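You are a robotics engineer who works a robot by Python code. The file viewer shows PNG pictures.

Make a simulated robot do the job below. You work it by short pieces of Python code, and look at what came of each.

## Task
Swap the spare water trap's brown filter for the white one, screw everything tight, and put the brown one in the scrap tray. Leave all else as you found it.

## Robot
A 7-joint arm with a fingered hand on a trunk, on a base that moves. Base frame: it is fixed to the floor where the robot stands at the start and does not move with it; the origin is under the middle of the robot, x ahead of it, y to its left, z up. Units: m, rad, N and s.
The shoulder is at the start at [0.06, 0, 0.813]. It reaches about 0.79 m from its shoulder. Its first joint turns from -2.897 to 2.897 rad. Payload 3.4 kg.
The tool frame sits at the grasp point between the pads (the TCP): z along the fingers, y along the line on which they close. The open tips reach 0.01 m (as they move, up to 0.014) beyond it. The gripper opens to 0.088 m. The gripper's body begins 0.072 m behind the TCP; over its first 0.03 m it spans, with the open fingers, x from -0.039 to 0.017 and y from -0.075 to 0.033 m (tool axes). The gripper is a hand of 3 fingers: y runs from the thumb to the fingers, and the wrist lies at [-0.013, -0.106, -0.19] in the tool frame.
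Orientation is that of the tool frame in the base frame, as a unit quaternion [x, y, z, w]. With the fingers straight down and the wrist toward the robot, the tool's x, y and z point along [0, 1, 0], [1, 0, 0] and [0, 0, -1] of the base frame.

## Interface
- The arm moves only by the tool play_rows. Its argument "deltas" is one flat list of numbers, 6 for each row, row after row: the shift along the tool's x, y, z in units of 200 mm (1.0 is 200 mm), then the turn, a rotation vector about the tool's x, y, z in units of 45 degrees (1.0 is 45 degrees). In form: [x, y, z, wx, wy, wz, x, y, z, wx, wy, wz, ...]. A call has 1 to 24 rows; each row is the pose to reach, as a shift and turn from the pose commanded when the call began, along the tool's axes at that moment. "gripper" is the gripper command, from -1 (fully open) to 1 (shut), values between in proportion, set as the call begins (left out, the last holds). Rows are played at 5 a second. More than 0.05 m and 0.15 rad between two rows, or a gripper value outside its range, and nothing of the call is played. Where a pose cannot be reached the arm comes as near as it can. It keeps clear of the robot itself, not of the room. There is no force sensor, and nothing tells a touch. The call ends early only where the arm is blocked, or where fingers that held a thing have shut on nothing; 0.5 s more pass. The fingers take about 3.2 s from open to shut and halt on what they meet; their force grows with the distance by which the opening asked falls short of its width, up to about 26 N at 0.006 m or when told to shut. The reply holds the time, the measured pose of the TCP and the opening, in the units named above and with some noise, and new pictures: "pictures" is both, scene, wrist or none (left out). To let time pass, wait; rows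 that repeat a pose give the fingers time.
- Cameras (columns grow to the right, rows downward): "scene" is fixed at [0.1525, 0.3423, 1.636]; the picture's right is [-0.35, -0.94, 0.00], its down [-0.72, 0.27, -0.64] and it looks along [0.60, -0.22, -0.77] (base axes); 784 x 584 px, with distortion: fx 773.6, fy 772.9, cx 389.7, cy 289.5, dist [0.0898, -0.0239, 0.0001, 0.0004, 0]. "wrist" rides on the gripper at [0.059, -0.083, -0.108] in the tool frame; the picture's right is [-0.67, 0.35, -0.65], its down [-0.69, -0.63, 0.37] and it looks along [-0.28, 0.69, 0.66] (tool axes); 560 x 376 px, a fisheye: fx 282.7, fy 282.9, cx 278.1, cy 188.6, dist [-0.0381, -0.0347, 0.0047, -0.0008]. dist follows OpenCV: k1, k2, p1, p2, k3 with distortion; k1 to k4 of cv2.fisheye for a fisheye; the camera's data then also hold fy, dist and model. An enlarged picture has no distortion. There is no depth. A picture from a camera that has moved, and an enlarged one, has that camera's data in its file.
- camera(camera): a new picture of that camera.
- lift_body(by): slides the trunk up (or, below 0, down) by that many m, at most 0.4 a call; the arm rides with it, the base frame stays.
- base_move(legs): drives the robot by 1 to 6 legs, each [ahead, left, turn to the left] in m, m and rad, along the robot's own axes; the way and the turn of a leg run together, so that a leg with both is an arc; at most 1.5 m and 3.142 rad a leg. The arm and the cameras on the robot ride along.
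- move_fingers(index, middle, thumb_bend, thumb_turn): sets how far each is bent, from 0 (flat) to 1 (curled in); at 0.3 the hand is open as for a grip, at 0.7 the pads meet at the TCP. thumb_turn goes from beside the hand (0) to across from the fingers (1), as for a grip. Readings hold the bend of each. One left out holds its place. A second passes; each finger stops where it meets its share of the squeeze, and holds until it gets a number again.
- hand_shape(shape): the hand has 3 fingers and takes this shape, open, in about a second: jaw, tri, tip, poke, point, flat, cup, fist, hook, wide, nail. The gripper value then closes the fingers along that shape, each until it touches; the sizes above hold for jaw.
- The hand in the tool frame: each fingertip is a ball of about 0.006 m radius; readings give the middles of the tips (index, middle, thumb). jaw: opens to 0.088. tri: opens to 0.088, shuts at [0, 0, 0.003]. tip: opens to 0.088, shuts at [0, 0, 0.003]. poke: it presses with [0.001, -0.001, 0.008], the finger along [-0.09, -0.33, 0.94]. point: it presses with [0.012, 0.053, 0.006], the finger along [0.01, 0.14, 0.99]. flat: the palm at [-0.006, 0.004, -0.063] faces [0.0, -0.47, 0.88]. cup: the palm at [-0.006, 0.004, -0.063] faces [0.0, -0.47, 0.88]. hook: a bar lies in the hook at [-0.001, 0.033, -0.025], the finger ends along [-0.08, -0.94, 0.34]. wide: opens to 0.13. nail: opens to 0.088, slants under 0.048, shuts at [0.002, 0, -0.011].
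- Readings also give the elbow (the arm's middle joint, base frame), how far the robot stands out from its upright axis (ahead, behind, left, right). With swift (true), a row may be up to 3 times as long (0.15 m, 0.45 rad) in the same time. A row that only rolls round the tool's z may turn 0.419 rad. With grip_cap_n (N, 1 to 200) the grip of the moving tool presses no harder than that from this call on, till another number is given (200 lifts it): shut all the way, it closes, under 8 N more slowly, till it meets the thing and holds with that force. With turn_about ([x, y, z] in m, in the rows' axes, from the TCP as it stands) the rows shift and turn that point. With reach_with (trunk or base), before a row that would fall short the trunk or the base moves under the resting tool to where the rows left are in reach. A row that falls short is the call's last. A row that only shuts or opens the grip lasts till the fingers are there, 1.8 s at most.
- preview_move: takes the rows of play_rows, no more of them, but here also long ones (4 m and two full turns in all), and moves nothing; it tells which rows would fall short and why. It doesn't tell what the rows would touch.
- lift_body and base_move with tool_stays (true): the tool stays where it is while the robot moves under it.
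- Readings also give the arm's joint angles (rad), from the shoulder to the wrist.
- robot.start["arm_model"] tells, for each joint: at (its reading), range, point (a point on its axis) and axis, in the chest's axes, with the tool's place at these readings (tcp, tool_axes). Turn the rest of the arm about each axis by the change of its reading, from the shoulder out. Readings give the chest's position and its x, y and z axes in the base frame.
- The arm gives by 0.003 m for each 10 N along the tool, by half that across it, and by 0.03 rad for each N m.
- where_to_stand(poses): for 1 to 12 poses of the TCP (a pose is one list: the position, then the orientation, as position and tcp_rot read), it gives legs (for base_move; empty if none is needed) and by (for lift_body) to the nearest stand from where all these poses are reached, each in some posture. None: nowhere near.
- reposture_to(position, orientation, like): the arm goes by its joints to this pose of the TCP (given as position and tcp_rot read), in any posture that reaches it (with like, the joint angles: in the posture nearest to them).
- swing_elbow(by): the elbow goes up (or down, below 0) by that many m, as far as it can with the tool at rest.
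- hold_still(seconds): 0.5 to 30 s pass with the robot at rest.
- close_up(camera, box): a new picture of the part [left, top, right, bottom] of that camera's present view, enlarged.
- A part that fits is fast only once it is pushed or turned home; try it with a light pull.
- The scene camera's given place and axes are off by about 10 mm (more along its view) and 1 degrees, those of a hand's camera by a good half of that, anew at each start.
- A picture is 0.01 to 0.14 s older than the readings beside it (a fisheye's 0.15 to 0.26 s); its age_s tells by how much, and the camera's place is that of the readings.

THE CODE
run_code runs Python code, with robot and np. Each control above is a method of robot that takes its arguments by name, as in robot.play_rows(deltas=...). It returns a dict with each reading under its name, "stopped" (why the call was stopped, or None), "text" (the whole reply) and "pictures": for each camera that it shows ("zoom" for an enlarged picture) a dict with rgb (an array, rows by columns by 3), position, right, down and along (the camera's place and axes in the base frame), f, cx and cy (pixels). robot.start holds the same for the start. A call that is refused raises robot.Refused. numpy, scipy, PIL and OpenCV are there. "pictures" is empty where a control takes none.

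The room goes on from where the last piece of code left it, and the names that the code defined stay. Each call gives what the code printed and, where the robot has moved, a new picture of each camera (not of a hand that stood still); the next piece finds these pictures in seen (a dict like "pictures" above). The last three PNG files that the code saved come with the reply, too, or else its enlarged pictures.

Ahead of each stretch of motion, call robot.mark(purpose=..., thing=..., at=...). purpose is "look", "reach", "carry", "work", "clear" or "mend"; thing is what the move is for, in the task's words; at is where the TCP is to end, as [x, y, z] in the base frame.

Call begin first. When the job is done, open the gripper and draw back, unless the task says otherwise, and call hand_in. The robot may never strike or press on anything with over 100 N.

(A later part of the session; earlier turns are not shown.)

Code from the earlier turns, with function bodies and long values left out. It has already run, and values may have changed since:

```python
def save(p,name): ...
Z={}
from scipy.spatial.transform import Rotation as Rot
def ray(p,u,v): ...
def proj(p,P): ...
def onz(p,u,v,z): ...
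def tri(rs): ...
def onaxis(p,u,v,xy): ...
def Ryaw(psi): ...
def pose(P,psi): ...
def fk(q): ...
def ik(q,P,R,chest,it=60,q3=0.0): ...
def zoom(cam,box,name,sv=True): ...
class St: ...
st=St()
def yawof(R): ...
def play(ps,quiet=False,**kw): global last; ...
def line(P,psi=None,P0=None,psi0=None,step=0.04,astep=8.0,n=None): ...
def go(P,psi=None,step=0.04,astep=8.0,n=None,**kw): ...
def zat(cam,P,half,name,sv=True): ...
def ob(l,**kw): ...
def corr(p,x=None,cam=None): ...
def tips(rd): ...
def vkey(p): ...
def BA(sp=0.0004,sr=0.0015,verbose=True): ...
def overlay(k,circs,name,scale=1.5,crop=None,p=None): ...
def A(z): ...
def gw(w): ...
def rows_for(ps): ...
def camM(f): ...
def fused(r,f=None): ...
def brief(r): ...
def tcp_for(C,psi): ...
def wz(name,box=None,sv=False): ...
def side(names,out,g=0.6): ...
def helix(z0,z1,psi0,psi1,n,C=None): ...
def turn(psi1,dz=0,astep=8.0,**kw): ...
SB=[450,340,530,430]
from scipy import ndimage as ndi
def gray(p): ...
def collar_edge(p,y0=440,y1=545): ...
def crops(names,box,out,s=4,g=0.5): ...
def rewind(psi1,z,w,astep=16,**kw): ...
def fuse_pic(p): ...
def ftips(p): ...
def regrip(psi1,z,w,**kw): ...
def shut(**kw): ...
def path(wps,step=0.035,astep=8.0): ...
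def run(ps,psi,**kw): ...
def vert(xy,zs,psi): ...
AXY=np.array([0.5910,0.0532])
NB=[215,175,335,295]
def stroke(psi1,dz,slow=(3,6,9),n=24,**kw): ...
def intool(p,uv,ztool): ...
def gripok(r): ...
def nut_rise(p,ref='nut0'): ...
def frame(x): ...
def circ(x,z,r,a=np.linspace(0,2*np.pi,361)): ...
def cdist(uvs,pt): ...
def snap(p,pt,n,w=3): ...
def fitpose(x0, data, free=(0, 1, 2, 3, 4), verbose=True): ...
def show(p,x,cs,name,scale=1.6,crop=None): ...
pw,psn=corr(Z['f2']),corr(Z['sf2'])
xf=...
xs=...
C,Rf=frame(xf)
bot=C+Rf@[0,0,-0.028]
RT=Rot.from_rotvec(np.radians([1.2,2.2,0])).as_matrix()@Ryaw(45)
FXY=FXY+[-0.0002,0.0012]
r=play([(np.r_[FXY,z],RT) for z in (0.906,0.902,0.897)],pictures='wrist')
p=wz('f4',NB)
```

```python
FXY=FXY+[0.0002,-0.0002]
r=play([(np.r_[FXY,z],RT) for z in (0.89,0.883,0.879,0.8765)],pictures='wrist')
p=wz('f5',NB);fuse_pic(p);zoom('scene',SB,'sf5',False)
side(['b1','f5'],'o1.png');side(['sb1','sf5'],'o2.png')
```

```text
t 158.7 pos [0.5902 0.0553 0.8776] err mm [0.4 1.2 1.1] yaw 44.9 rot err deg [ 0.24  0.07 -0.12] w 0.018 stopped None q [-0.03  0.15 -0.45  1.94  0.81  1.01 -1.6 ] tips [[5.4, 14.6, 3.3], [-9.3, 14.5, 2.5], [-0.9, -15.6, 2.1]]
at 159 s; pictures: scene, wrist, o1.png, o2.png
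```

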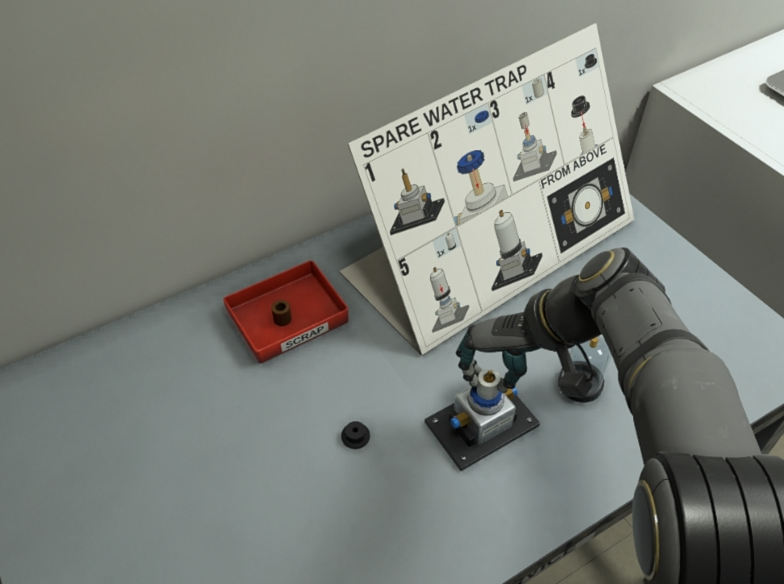

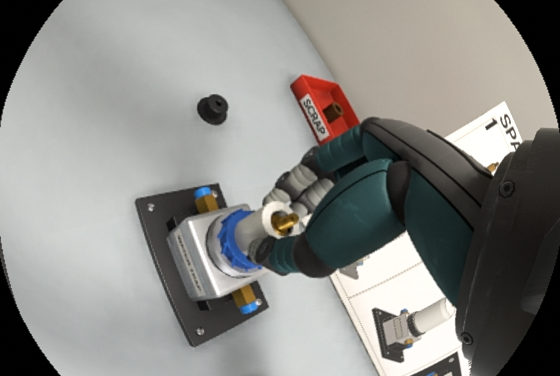

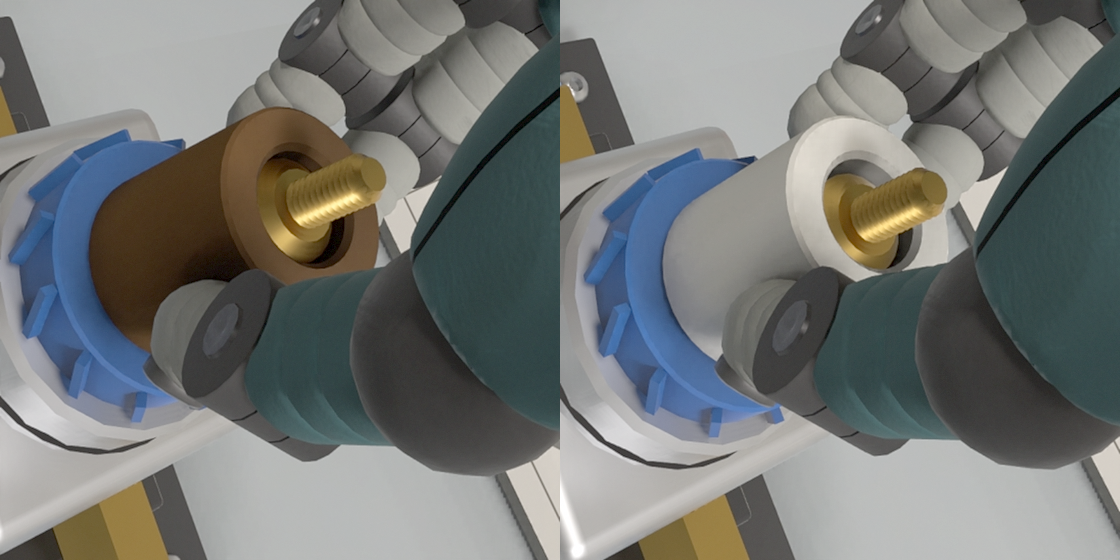

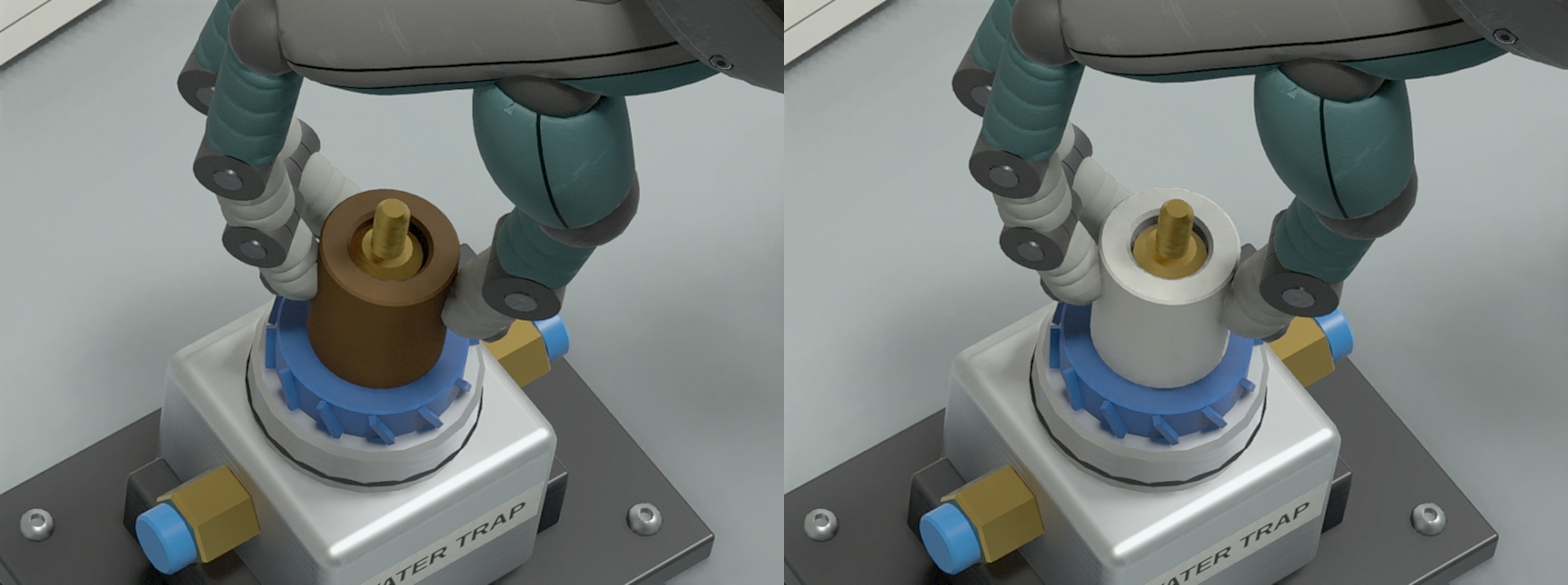

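```python
robot.mark(purpose='clear',thing="white filter",at=list(A(0.925)))
r=play([(st.P.copy(),st.R.copy())],gripper=gw(0.042),pictures='wrist')
st.P=st.P+np.array([0.0005,0.0006,-0.0002])
PN=np.array([0.6296,0.2083])
robot.mark(purpose='reach',thing="black nut",at=[0.6296,0.2083,0.7943])
ps=[(A(0.895),Rot.from_rotvec(np.radians([0.6,1.1,0])).as_matrix()@Ryaw(45))]
P0=st.P.copy();st.P=A(0.895)
ps+=path([(A(0.918),45),([0.60,0.09,0.93],45),([0.622,0.18,0.90],42),(np.r_[PN,0.825],40)],step=0.035)+vert(PN,[0.81,0.80,0.7945],40)
st.P=P0
r=run(ps,40,pictures='both')
p=wz('m0',NB);fuse_pic(p);side(['nut_down','m0'],'o1.png')
```

```text
t 160.1 pos [0.5895 0.0556 0.8773] err mm [-0.3  1.5  0.8] yaw 45.0 rot err deg [ 0.16  0.1  -0.02] w 0.0397 stopped None q [-0.03  0.15 -0.45  1.94  0.81  1.01 -1.6 ] tips [[4.7, 27.5, 4.2], [-8.6, 26.8, 3.2], [-0.1, -26.4, 3.6]]
t 163.0 pos [0.6283 0.2082 0.7947] err mm [-1.3 -0.1  0.2] yaw 40.0 rot err deg [ 0.02 -0.06 -0.02] w 0.0397 stopped None q [-0.29  0.3  -0.23  2.04  1.06  0.48 -1.5 ] tips [[4.7, 27.5, 4.2], [-8.6, 26.8, 3.2], [-0.1, -26.4, 3.6]]
at 163 s; pictures: scene, wrist, o1.png
```

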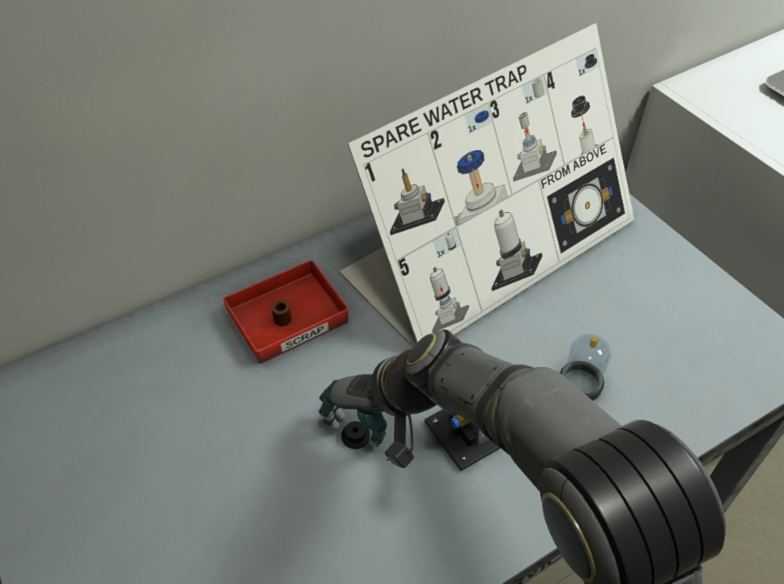

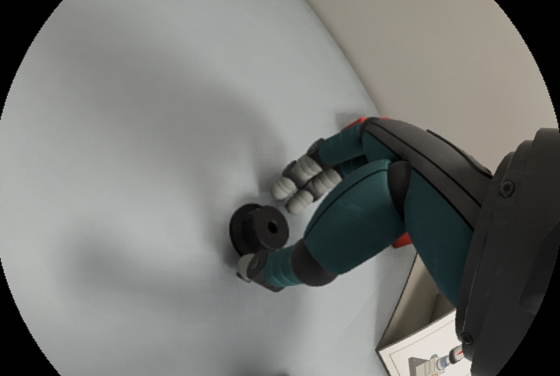

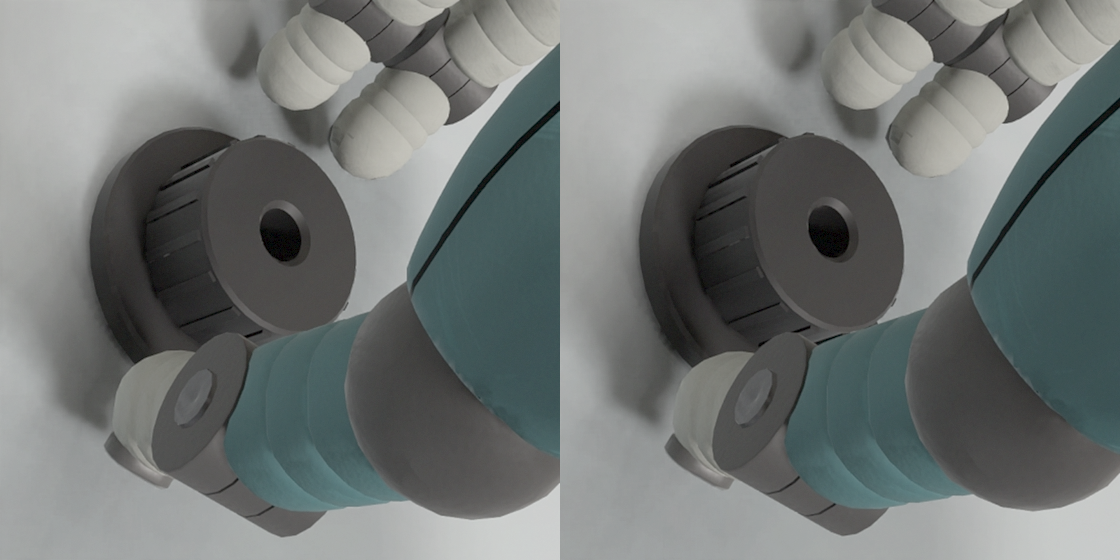

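```python
P=st.P+st.R@np.array([0.0009,0,0.0005])
r=play([(P,Ryaw(40))]*2,gripper=1,grip_cap_n=10,pictures='wrist')
if r['width']>0.0205: r=shut()
p=wz('m1',NB);fuse_pic(p)
OFF=np.zeros(3)
if gripok(r):
    robot.mark(purpose='carry',thing="black nut onto the stud",at=list(A(0.903)))
    ps=path([(np.r_[P[:2],0.82],42),([0.625,0.19,0.89],62),([0.605,0.11,0.93],100),(A(0.916),130)],step=0.03)
    r=run(ps,130,pictures='both')
p=wz('m2',NB);fuse_pic(p);side(['m1','m2','n10'],'o1.png');zoom('scene',SB,'sm2',False);side(['nut8','sm2'],'o2.png')
```

```text
t 164.0 pos [0.6282 0.2096 0.7951] err mm [-0.8  0.6  1.1] yaw 40.0 rot err deg [ 0.03 -0.1  -0.03] w 0.0144 stopped None q [-0.29  0.3  -0.23  2.04  1.06  0.48 -1.49] tips [[5.2, 13.9, 4.2], [-9.2, 14.2, 3.8], [-0.1, -18.0, 2.9]]
t 167.3 pos [0.5901 0.0531 0.9163] err mm [-0.9 -0.1  0.3] yaw 129.9 rot err deg [ 0.11  0.08 -0.06] w 0.0166 stopped None q [ 0.08  0.6  -0.29  1.18  0.5   1.94 -2.58] tips [[5.6, 13.0, 3.3], [-9.2, 14.2, 3.8], [-0.6, -17.1, 2.0]]
at 167 s; pictures: scene, wrist, o1.png, o2.png
```

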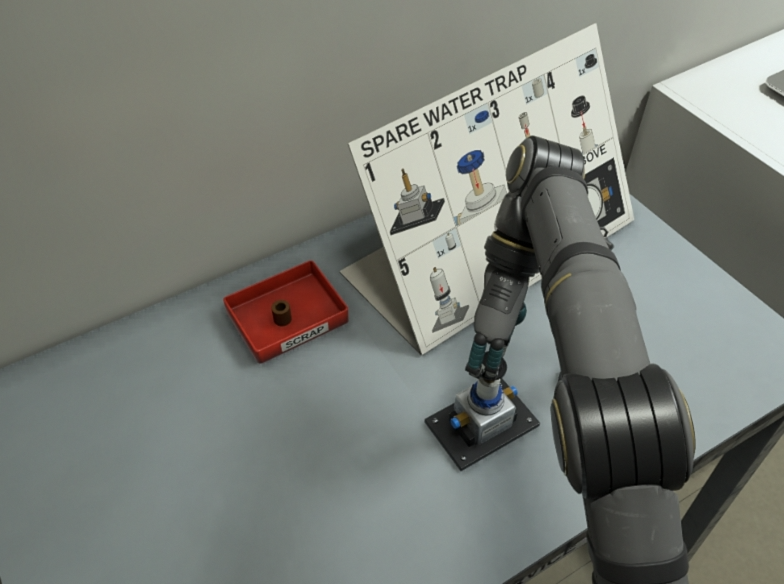

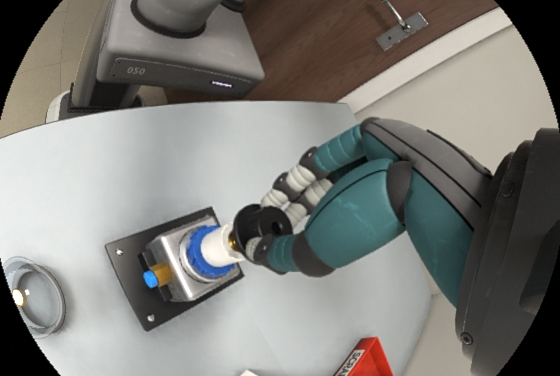

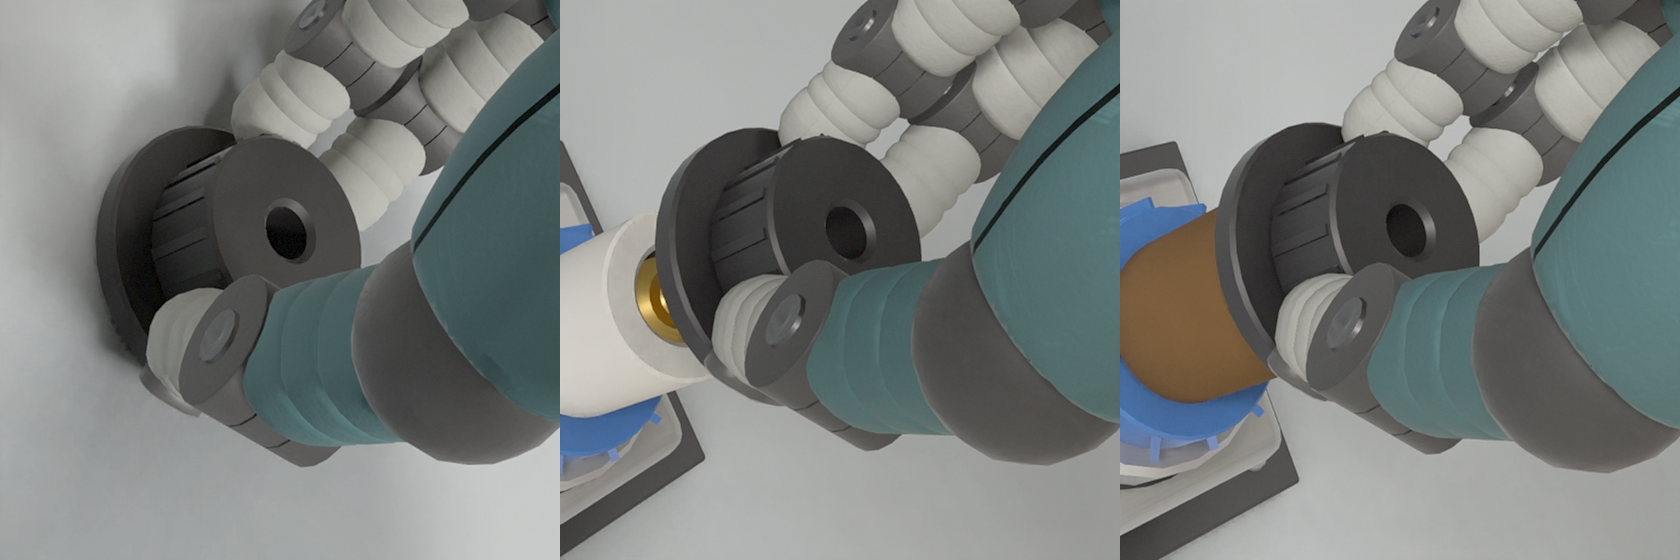

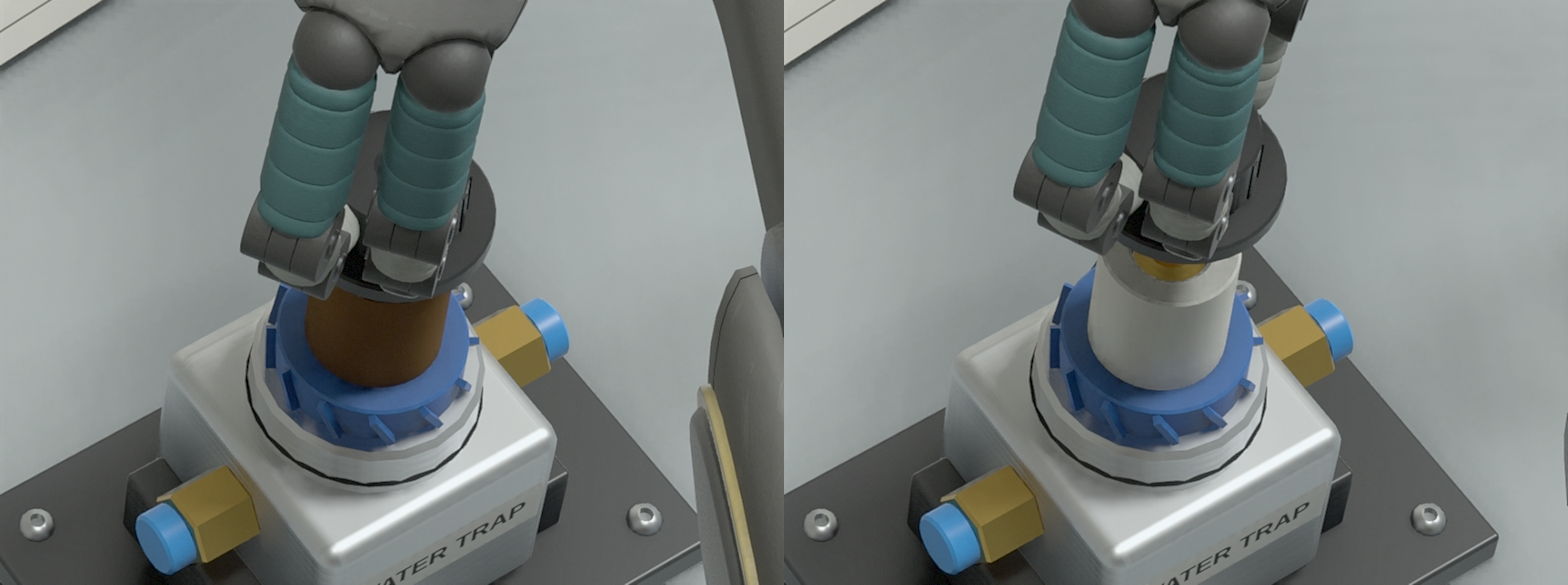

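```python
def nutfit(kw,ks,dw,ds,x0):
    pw,psn=corr(Z[kw]),corr(Z[ks]);dw=np.array(dw);ds=np.array(ds)
    return fitpose(x0,[(pw,-0.0145,0.0177,[np.array(q)+dw for q in[(96,235),(106,185),(112,310)]]),(pw,-0.0115,0.0177,[np.array(q)+dw for q in[(195,128),(160,135)]]),(pw,0,0.0118,[np.array(q)+dw for q in[(361,250),(345,190)]]),
      (pw,0,0.004,[np.array(q)+dw for q in[(316,236),(284,200),(293,265)]]),
      (psn,-0.0145,0.0177,[np.array(q)+ds for q in[(400,264),(460,248),(360,254)]]),(psn,-0.0115,0.0177,[np.array(q)+ds for q in[(503,170),(490,132)]]),(psn,0,0.0118,[np.array(q)+ds for q in[(372,77)]])])
xn=nutfit('m2','sm2',(0,0),(0,0),[0.591,0.053,0.918,0,0])
xr=nutfit('n10','nut8',(-1,-4),(-7,38),[0.591,0.053,0.906,0,0])
xr2=nutfit('n9','nut7',(-3,-3),(-10,54),[0.591,0.053,0.9028,0,0])
for k,x in(('m2',xn),('n10',xr),('n9',xr2)): print(k,Z[k]['tP'],Z[k]['tR'].T@(x[:3]-Z[k]['tP']))
STEM=[(0.8845,0.012),(0.8805,0.006),(0.8565,0.0165)]
NC=[(0,0.004),(0,0.0118),(-0.0115,0.0177),(-0.0145,0.0177)]
show(corr(Z['m2']),xn,NC,'o1.png');show(corr(Z['sm2']),xn,NC,'o2.png',2,(240,0,540,460))
```

```text
pose [0.591  0.0531 0.9186] tilt deg [ 1.05 -2.38] res [-1.2 -1.  -1.9  0.6  0.1 -2.9 -2.2 -5.4 -0.3 -2.2 -2.6 -1.7 -3.2 -0.7
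 -0.4 -3.3]
pose [0.5917 0.0541 0.9063] tilt deg [-1.26 -0.95] res [-0.8  0.3 -1.8  0.3  0.7 -4.1 -3.9 -5.6  1.  -0.3 -1.9 -4.6 -0.9 -4.9
 -3.5  0.6]
pose [0.5905 0.0534 0.9029] tilt deg [ 1.17 -0.88] res [-2.1 -1.2 -2.   0.7  0.1 -3.7 -2.9 -5.6 -0.4 -2.8 -2.6 -1.4 -3.  -1.1
 -0.3 -6.4]
m2 [0.5901 0.0531 0.9163] [-0.0006 -0.0006 -0.0024]
n10 [0.591  0.0542 0.9036] [-0.0004 -0.0005 -0.0026]
n9 [0.5901 0.053  0.9015] [-0.0006 -0.     -0.0014]
at 167 s; pictures: o1.png, o2.png
```

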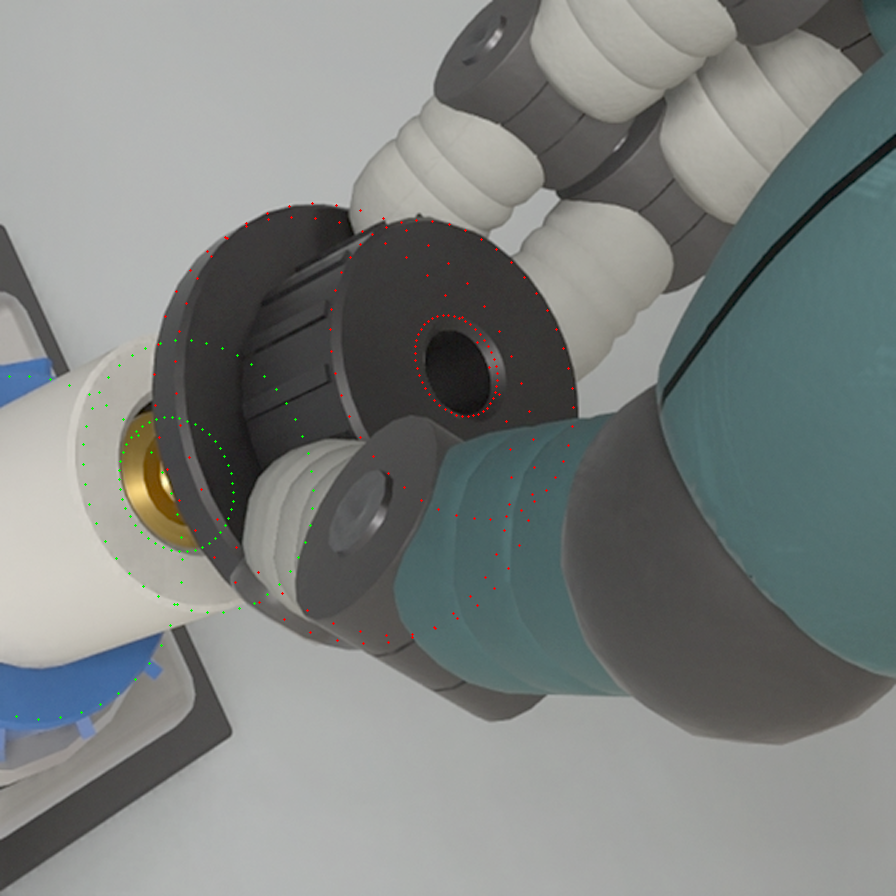

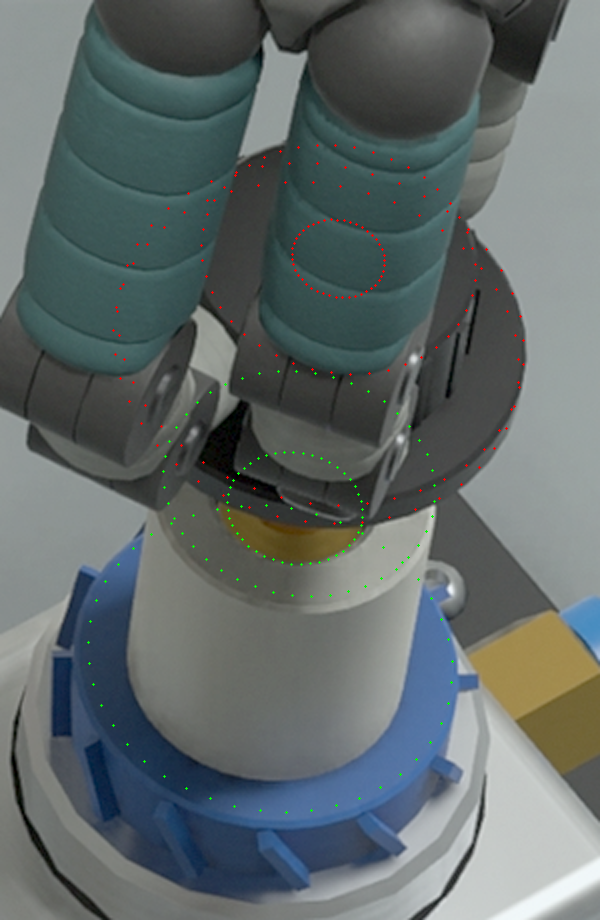

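```python
cx=AXY+[-0.0005,0.0002]
r=run([(np.r_[cx,z],Ryaw(a)) for z,a in ((0.910,133),(0.9065,136),(0.904,136),(0.902,136),(0.9005,136))],136,pictures='wrist')
p=wz('m3',NB);fuse_pic(p);side(['m2','m3','n9'],'o1.png');zoom('scene',SB,'sm3',False);crops(['nut7','sm3'],(260,90,520,460),'o2.png',2.5)
def nut_rise(p,ref='nut0'):
    out=[]
    for q in (Z[ref],p):
        im=np.asarray(q['rgb']).astype(float)
        c=(im[:,:,0]-im[:,:,2] if q is Z[ref] else im[:,:,0])[255:350,372:392].mean(1)
        d=ndi.gaussian_filter1d(c,1.2,order=1);i=np.argmax(d);w=np.clip(d[i-3:i+4],0,None)
        out.append(255+(np.arange(i-3,i+4)*w).sum()/w.sum())
    return (out[0]-out[1])/3.1
print(nut_rise(Z['sm2']),nut_rise(Z['sm3']))
```

```text
t 168.6 pos [0.5902 0.0534 0.901 ] err mm [-0.3  0.   0.5] yaw 136.1 rot err deg [0.23 0.19 0.09] w 0.0159 stopped None q [ 0.07  0.63 -0.26  1.18  0.44  1.94 -2.67] tips [[5.9, 13.9, 4.1], [-9.2, 14.2, 3.8], [1.2, -16.2, 2.6]]
20.737372916944203 4.233254310481734
at 169 s; pictures: scene, wrist, o1.png, o2.png
```

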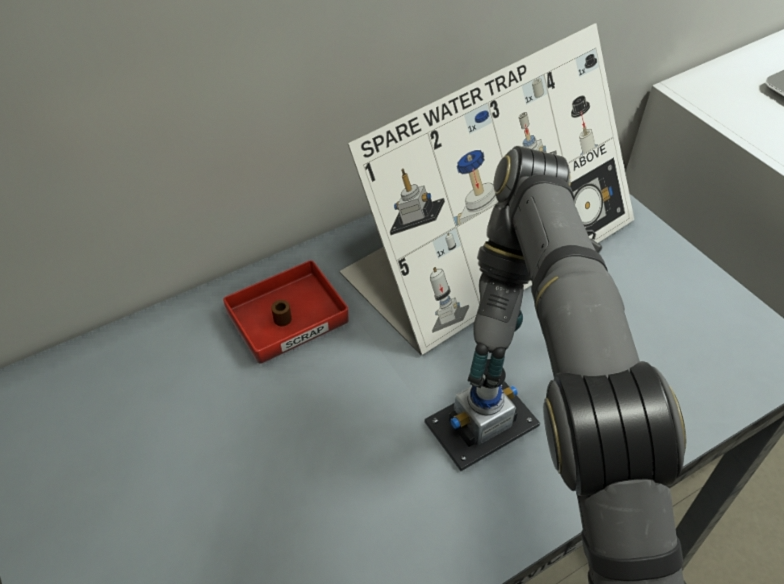

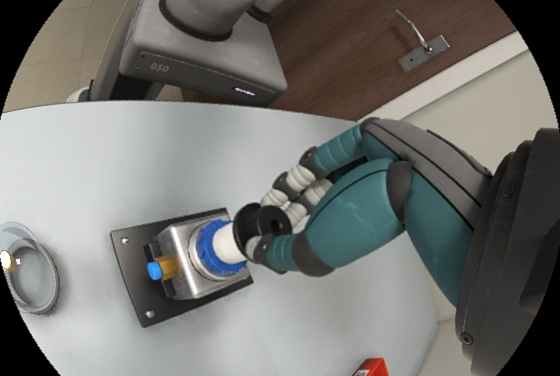

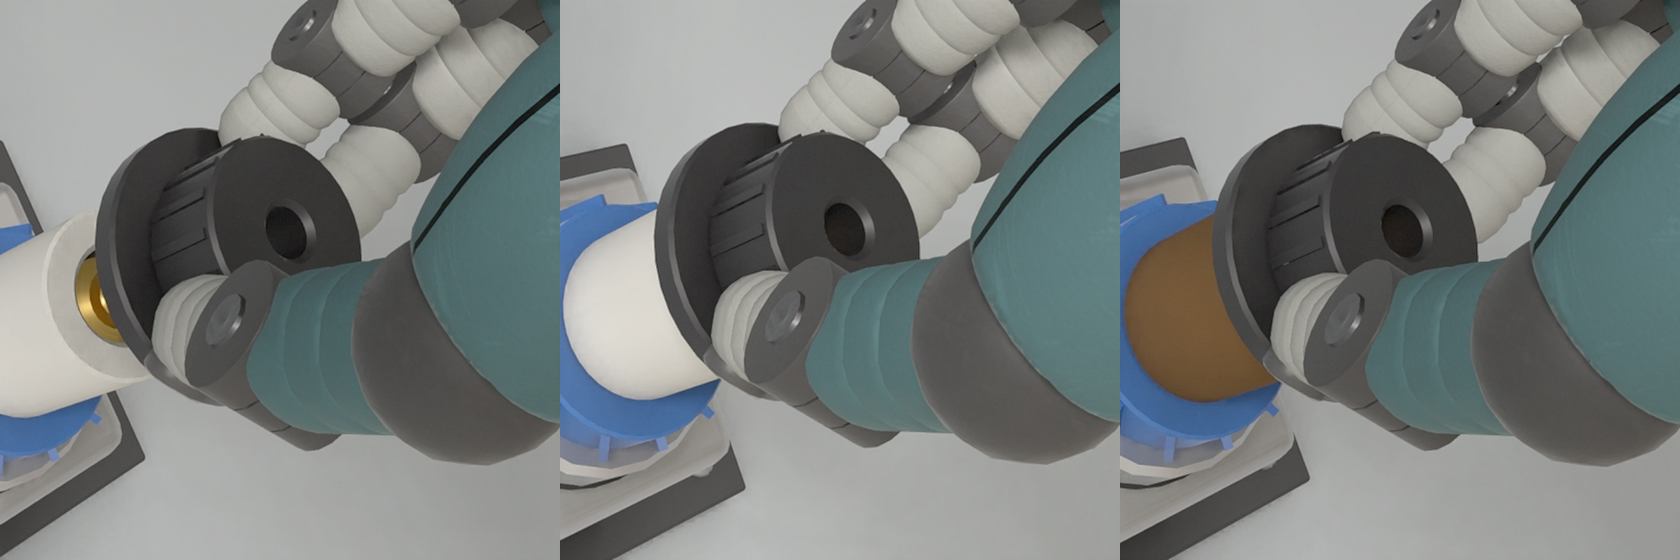

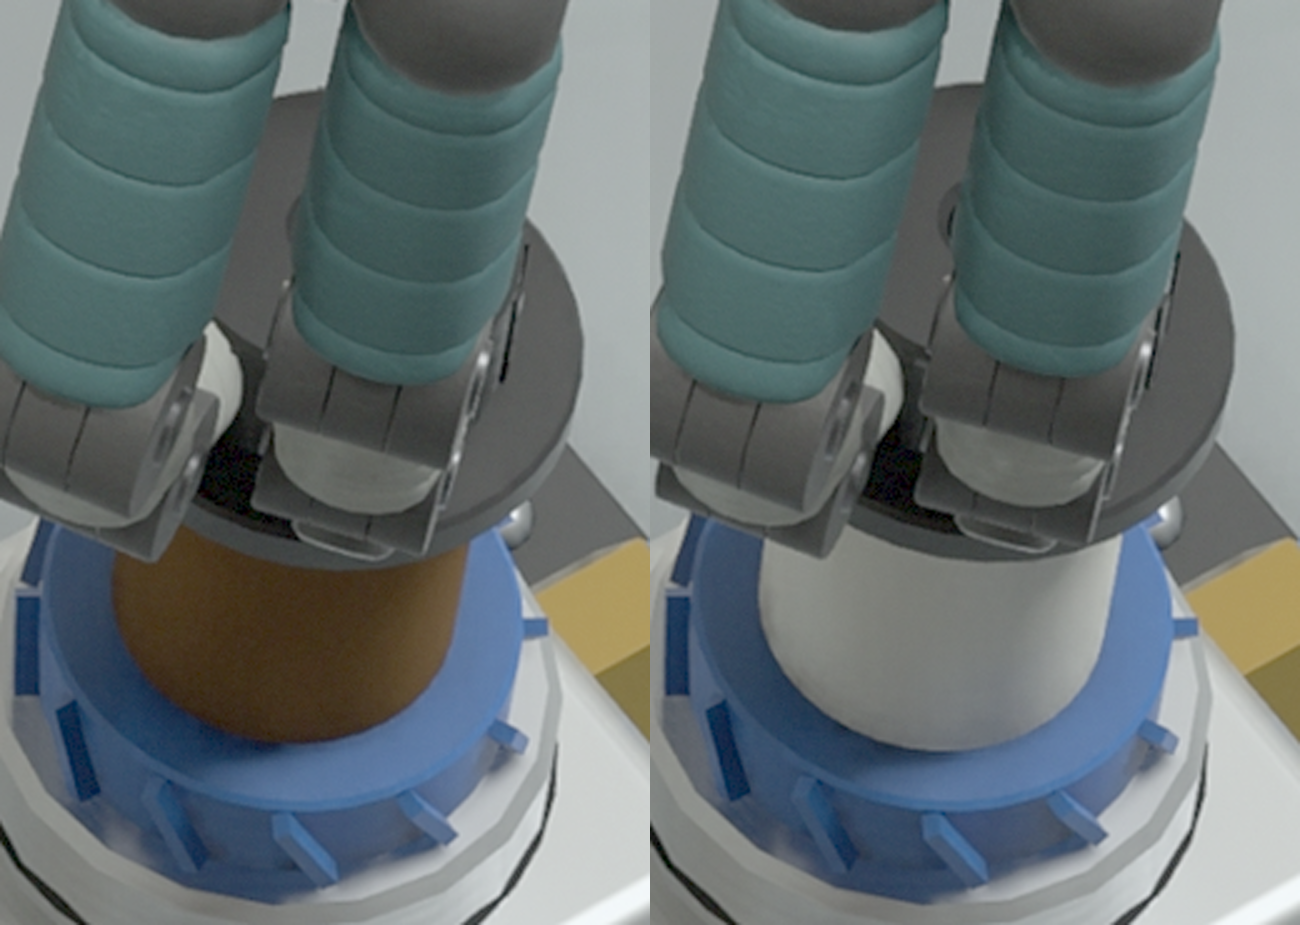

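```python
AXY=np.array([0.5908,0.0533])
robot.mark(purpose='work',thing="screw the black nut on",at=list(A(0.899)))
a=list(136-np.cumsum([5,9]))+list(np.linspace(122,-158,23)[1:])
ps=[(A(0.8998-0.0009*(136-x)/294),Ryaw(x)) for x in a]
r=run(ps,-158,pictures='both')
p=wz('m4',NB);fuse_pic(p);side(['m3','m4'],'o1.png');zoom('scene',SB,'sm4',False);crops(['nut7','sm4'],(260,90,520,460),'o2.png',2.5);print(nut_rise(Z['sm4']))
```

```text
t 174.1 pos [0.5907 0.0531 0.8998] err mm [-0.1 -0.2  0.9] yaw -158.2 rot err deg [ 0.02 -0.   -0.2 ] w 0.0159 stopped None q [ 0.1   0.6   0.16  1.22 -0.3   1.95  2.8 ] tips [[4.8, 12.8, 2.4], [-8.8, 13.3, 2.8], [0.6, -17.3, 3.4]]
3.3073738163865447
at 174 s; pictures: scene, wrist, o1.png, o2.png
```

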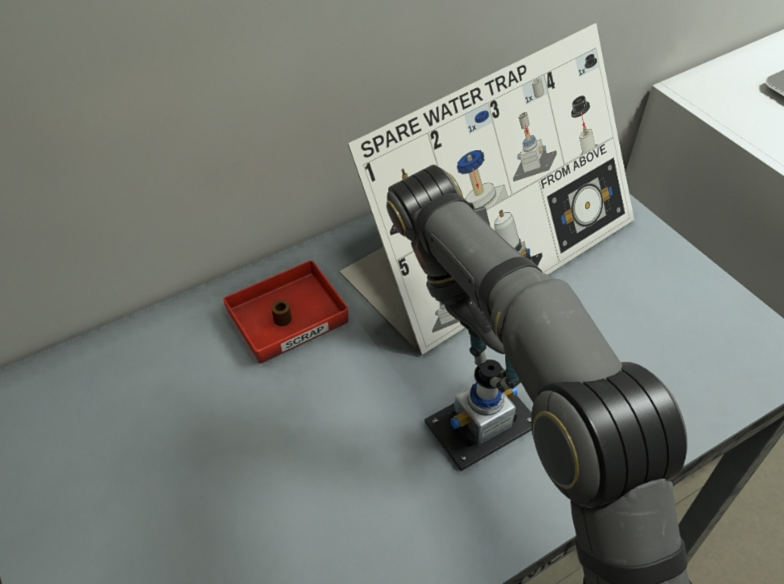

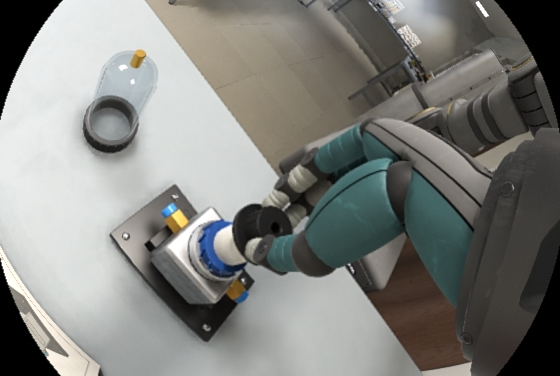

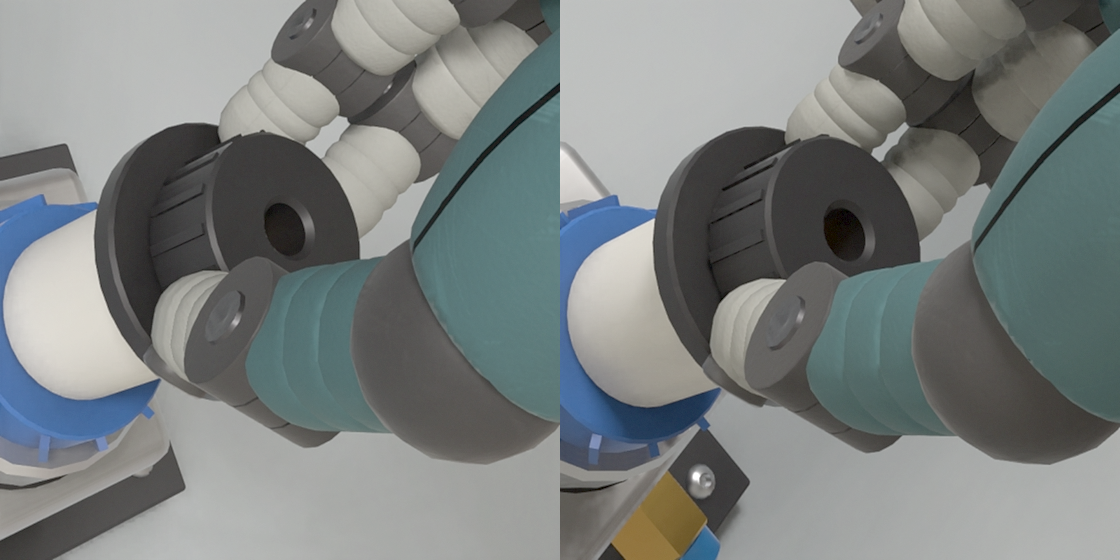

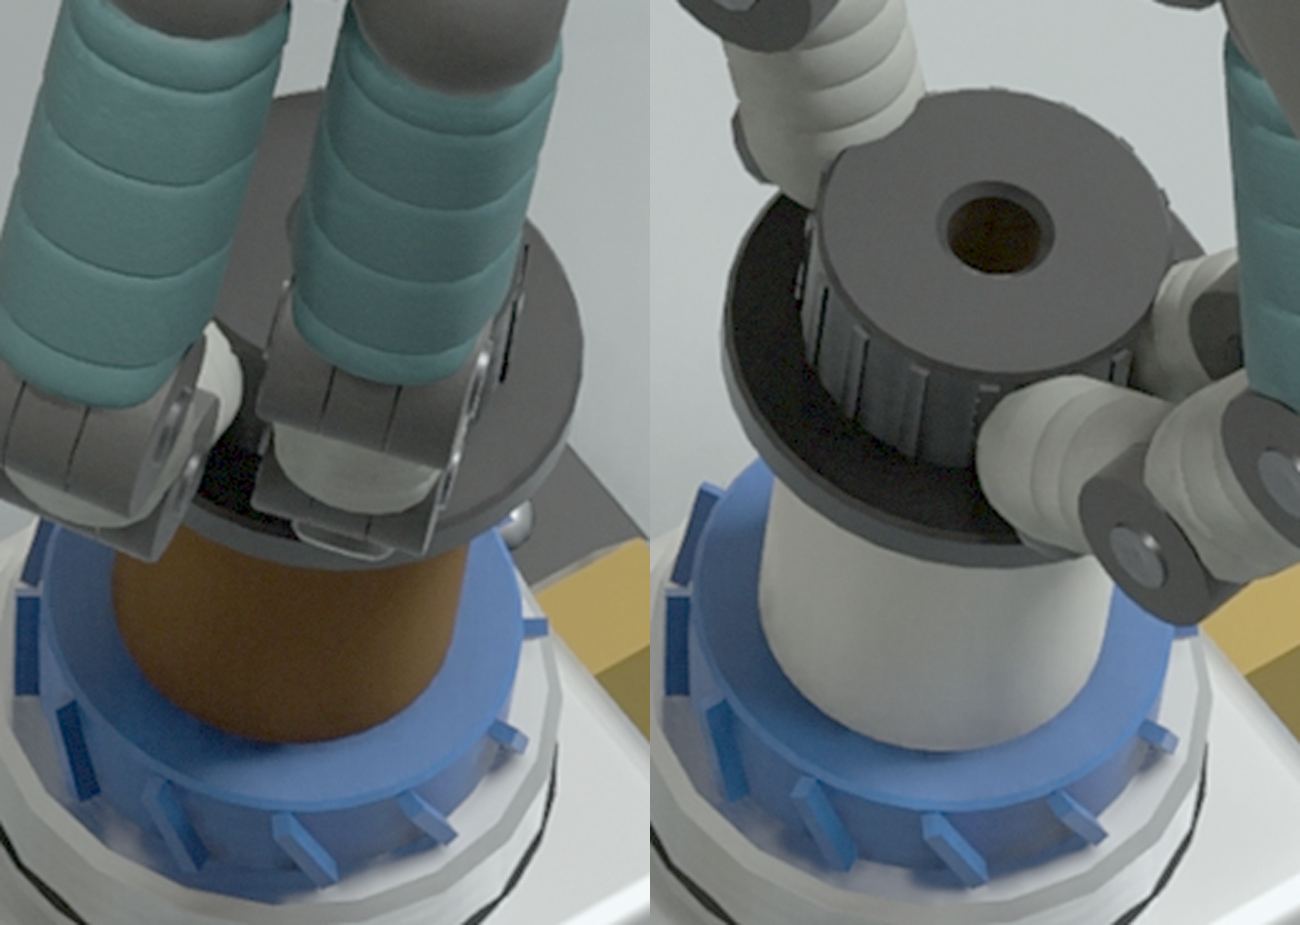

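```python
rise=3.3
for k in range(3):
    zg=0.8975+rise/1000
    robot.mark(purpose='reach',thing="black nut, new grip for the next stroke",at=list(A(zg)))
    regrip(136,zg,0.040)
    robot.mark(purpose='work',thing="screw the black nut on",at=list(A(zg-0.001)))
    r=shut()
    if not gripok(r): print('grip?');break
    p=wz('m5a',NB)
    r=stroke(-158,-0.001,slow=(),n=24,pictures='both')
    p=wz('m5',NB);fuse_pic(p);zoom('scene',SB,'sm5',False)
    nr=nut_rise(Z['sm5']);print('rise',nr)
    d=rise-nr;rise=nr
    if not gripok(r) or not 0.55<d<1.15: break
side(['m5a','m5'],'o1.png');crops(['nut0','sm5'],(260,110,520,460),'o2.png',2.5)
```

```text
t 175.5 pos [0.5908 0.0535 0.8997] err mm [-0.   0.2  0.8] yaw -157.8 rot err deg [0.14 0.02 0.15] w 0.0392 stopped None q [ 0.1   0.6   0.17  1.22 -0.3   1.94  2.8 ] tips [[4.4, 26.5, 4.6], [-9.2, 27.2, 3.2], [-0.3, -26.8, 2.7]]
t 179.9 pos [0.5908 0.0541 0.9011] err mm [-0.   0.8  0.3] yaw 136.0 rot err deg [0.28 0.37 0.01] w 0.0392 stopped None q [ 0.07  0.63 -0.26  1.17  0.44  1.94 -2.67] tips [[4.4, 26.5, 4.6], [-8.1, 25.6, 3.5], [-0.3, -26.8, 2.7]]
t 181.8 pos [0.5906 0.0532 0.9011] err mm [-0.2 -0.1  0.3] yaw 135.9 rot err deg [ 0.26  0.37 -0.07] w 0.0158 stopped None q [ 0.07  0.63 -0.26  1.18  0.44  1.94 -2.67] tips [[6.6, 13.4, 3.7], [-9.0, 13.5, 3.7], [-0.4, -16.8, 2.5]]
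t 187.2 pos [0.5909 0.0526 0.9003] err mm [ 0.1 -0.7  0.5] yaw -158.1 rot err deg [ 0.19  0.16 -0.13] w 0.0163 stopped None q [ 0.1   0.6   0.16  1.21 -0.3   1.95  2.8 ] tips [[5.3, 12.9, 4.5], [-9.0, 13.5, 3.7], [-0.6, -17.8, 2.7]]
rise 2.500164135882139
t 188.6 pos [0.5911 0.0536 0.9001] err mm [0.3 0.3 0.3] yaw -158.0 rot err deg [ 0.2   0.16 -0.02] w 0.0378 stopped None q [ 0.1   0.6   0.16  1.22 -0.3   1.95  2.8 ] tips [[5.6, 25.2, 4.0], [-9.3, 26.0, 2.9], [-0.4, -26.9, 2.7]]
t 193.0 pos [0.5904 0.053  0.9011] err mm [-0.4 -0.3  1.1] yaw 136.1 rot err deg [0.16 0.36 0.08] w 0.038 stopped None q [ 0.07  0.63 -0.26  1.18  0.44  1.94 -2.67] tips [[5.6, 25.2, 4.0], [-9.3, 26.0, 2.9], [-0.4, -26.9, 2.7]]
t 194.9 pos [0.5899 0.0535 0.901 ] err mm [-0.9  0.2  1. ] yaw 135.9 rot err deg [ 0.19  0.41 -0.07] w 0.0187 stopped None q [ 0.07  0.63 -0.26  1.18  0.44  1.94 -2.66] tips [[5.4, 13.3, 3.9], [-8.3, 14.0, 3.0], [0.2, -16.6, 2.5]]
t 200.2 pos [0.5901 0.0532 0.9002] err mm [-0.7 -0.1  1.2] yaw -158.2 rot err deg [ 0.1  -0.05 -0.22] w 0.0171 stopped None q [ 0.1   0.6   0.16  1.22 -0.3   1.94  2.8 ] tips [[5.6, 12.8, 3.7], [-8.4, 13.2, 3.0], [0.5, -16.7, 2.6]]
rise 1.6871612696885925
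t 201.5 pos [0.5899 0.0533 0.8991] err mm [-0.9  0.   0.1] yaw -158.1 rot err deg [ 0.19 -0.08 -0.08] w 0.0379 stopped None q [ 0.1   0.59  0.16  1.23 -0.3   1.94  2.8 ] tips [[5.0, 24.6, 4.0], [-8.8, 25.1, 3.7], [-0.9, -26.8, 2.9]]
t 205.9 pos [0.5903 0.0537 0.9   ] err mm [-0.5  0.4  0.8] yaw 136.0 rot err deg [ 0.15 -0.07  0.05] w 0.038 stopped None q [ 0.07  0.62 -0.26  1.19  0.44  1.93 -2.67] tips [[5.0, 24.6, 4.0], [-8.3, 26.5, 2.9], [-0.9, -26.8, 2.9]]
t 207.3 pos [0.5903 0.0541 0.8999] err mm [-0.5  0.8  0.7] yaw 135.9 rot err deg [ 0.08 -0.05 -0.14] w 0.0177 stopped None q [ 0.07  0.62 -0.26  1.19  0.44  1.93 -2.67] tips [[6.6, 12.5, 4.0], [-9.2, 14.0, 3.1], [-0.4, -17.8, 1.9]]
t 212.7 pos [0.5902 0.0528 0.8985] err mm [-0.6 -0.5  0.3] yaw -158.0 rot err deg [ 0.22  0.14 -0.03] w 0.0159 stopped None q [ 0.08  0.6   0.13  1.22 -0.29  1.94  2.79] tips [[4.7, 12.5, 4.3], [-9.1, 12.6, 3.3], [0.5, -16.7, 2.7]]
rise 0.7982402850733515
at 213 s; pictures: scene, wrist, o1.png, o2.png
```

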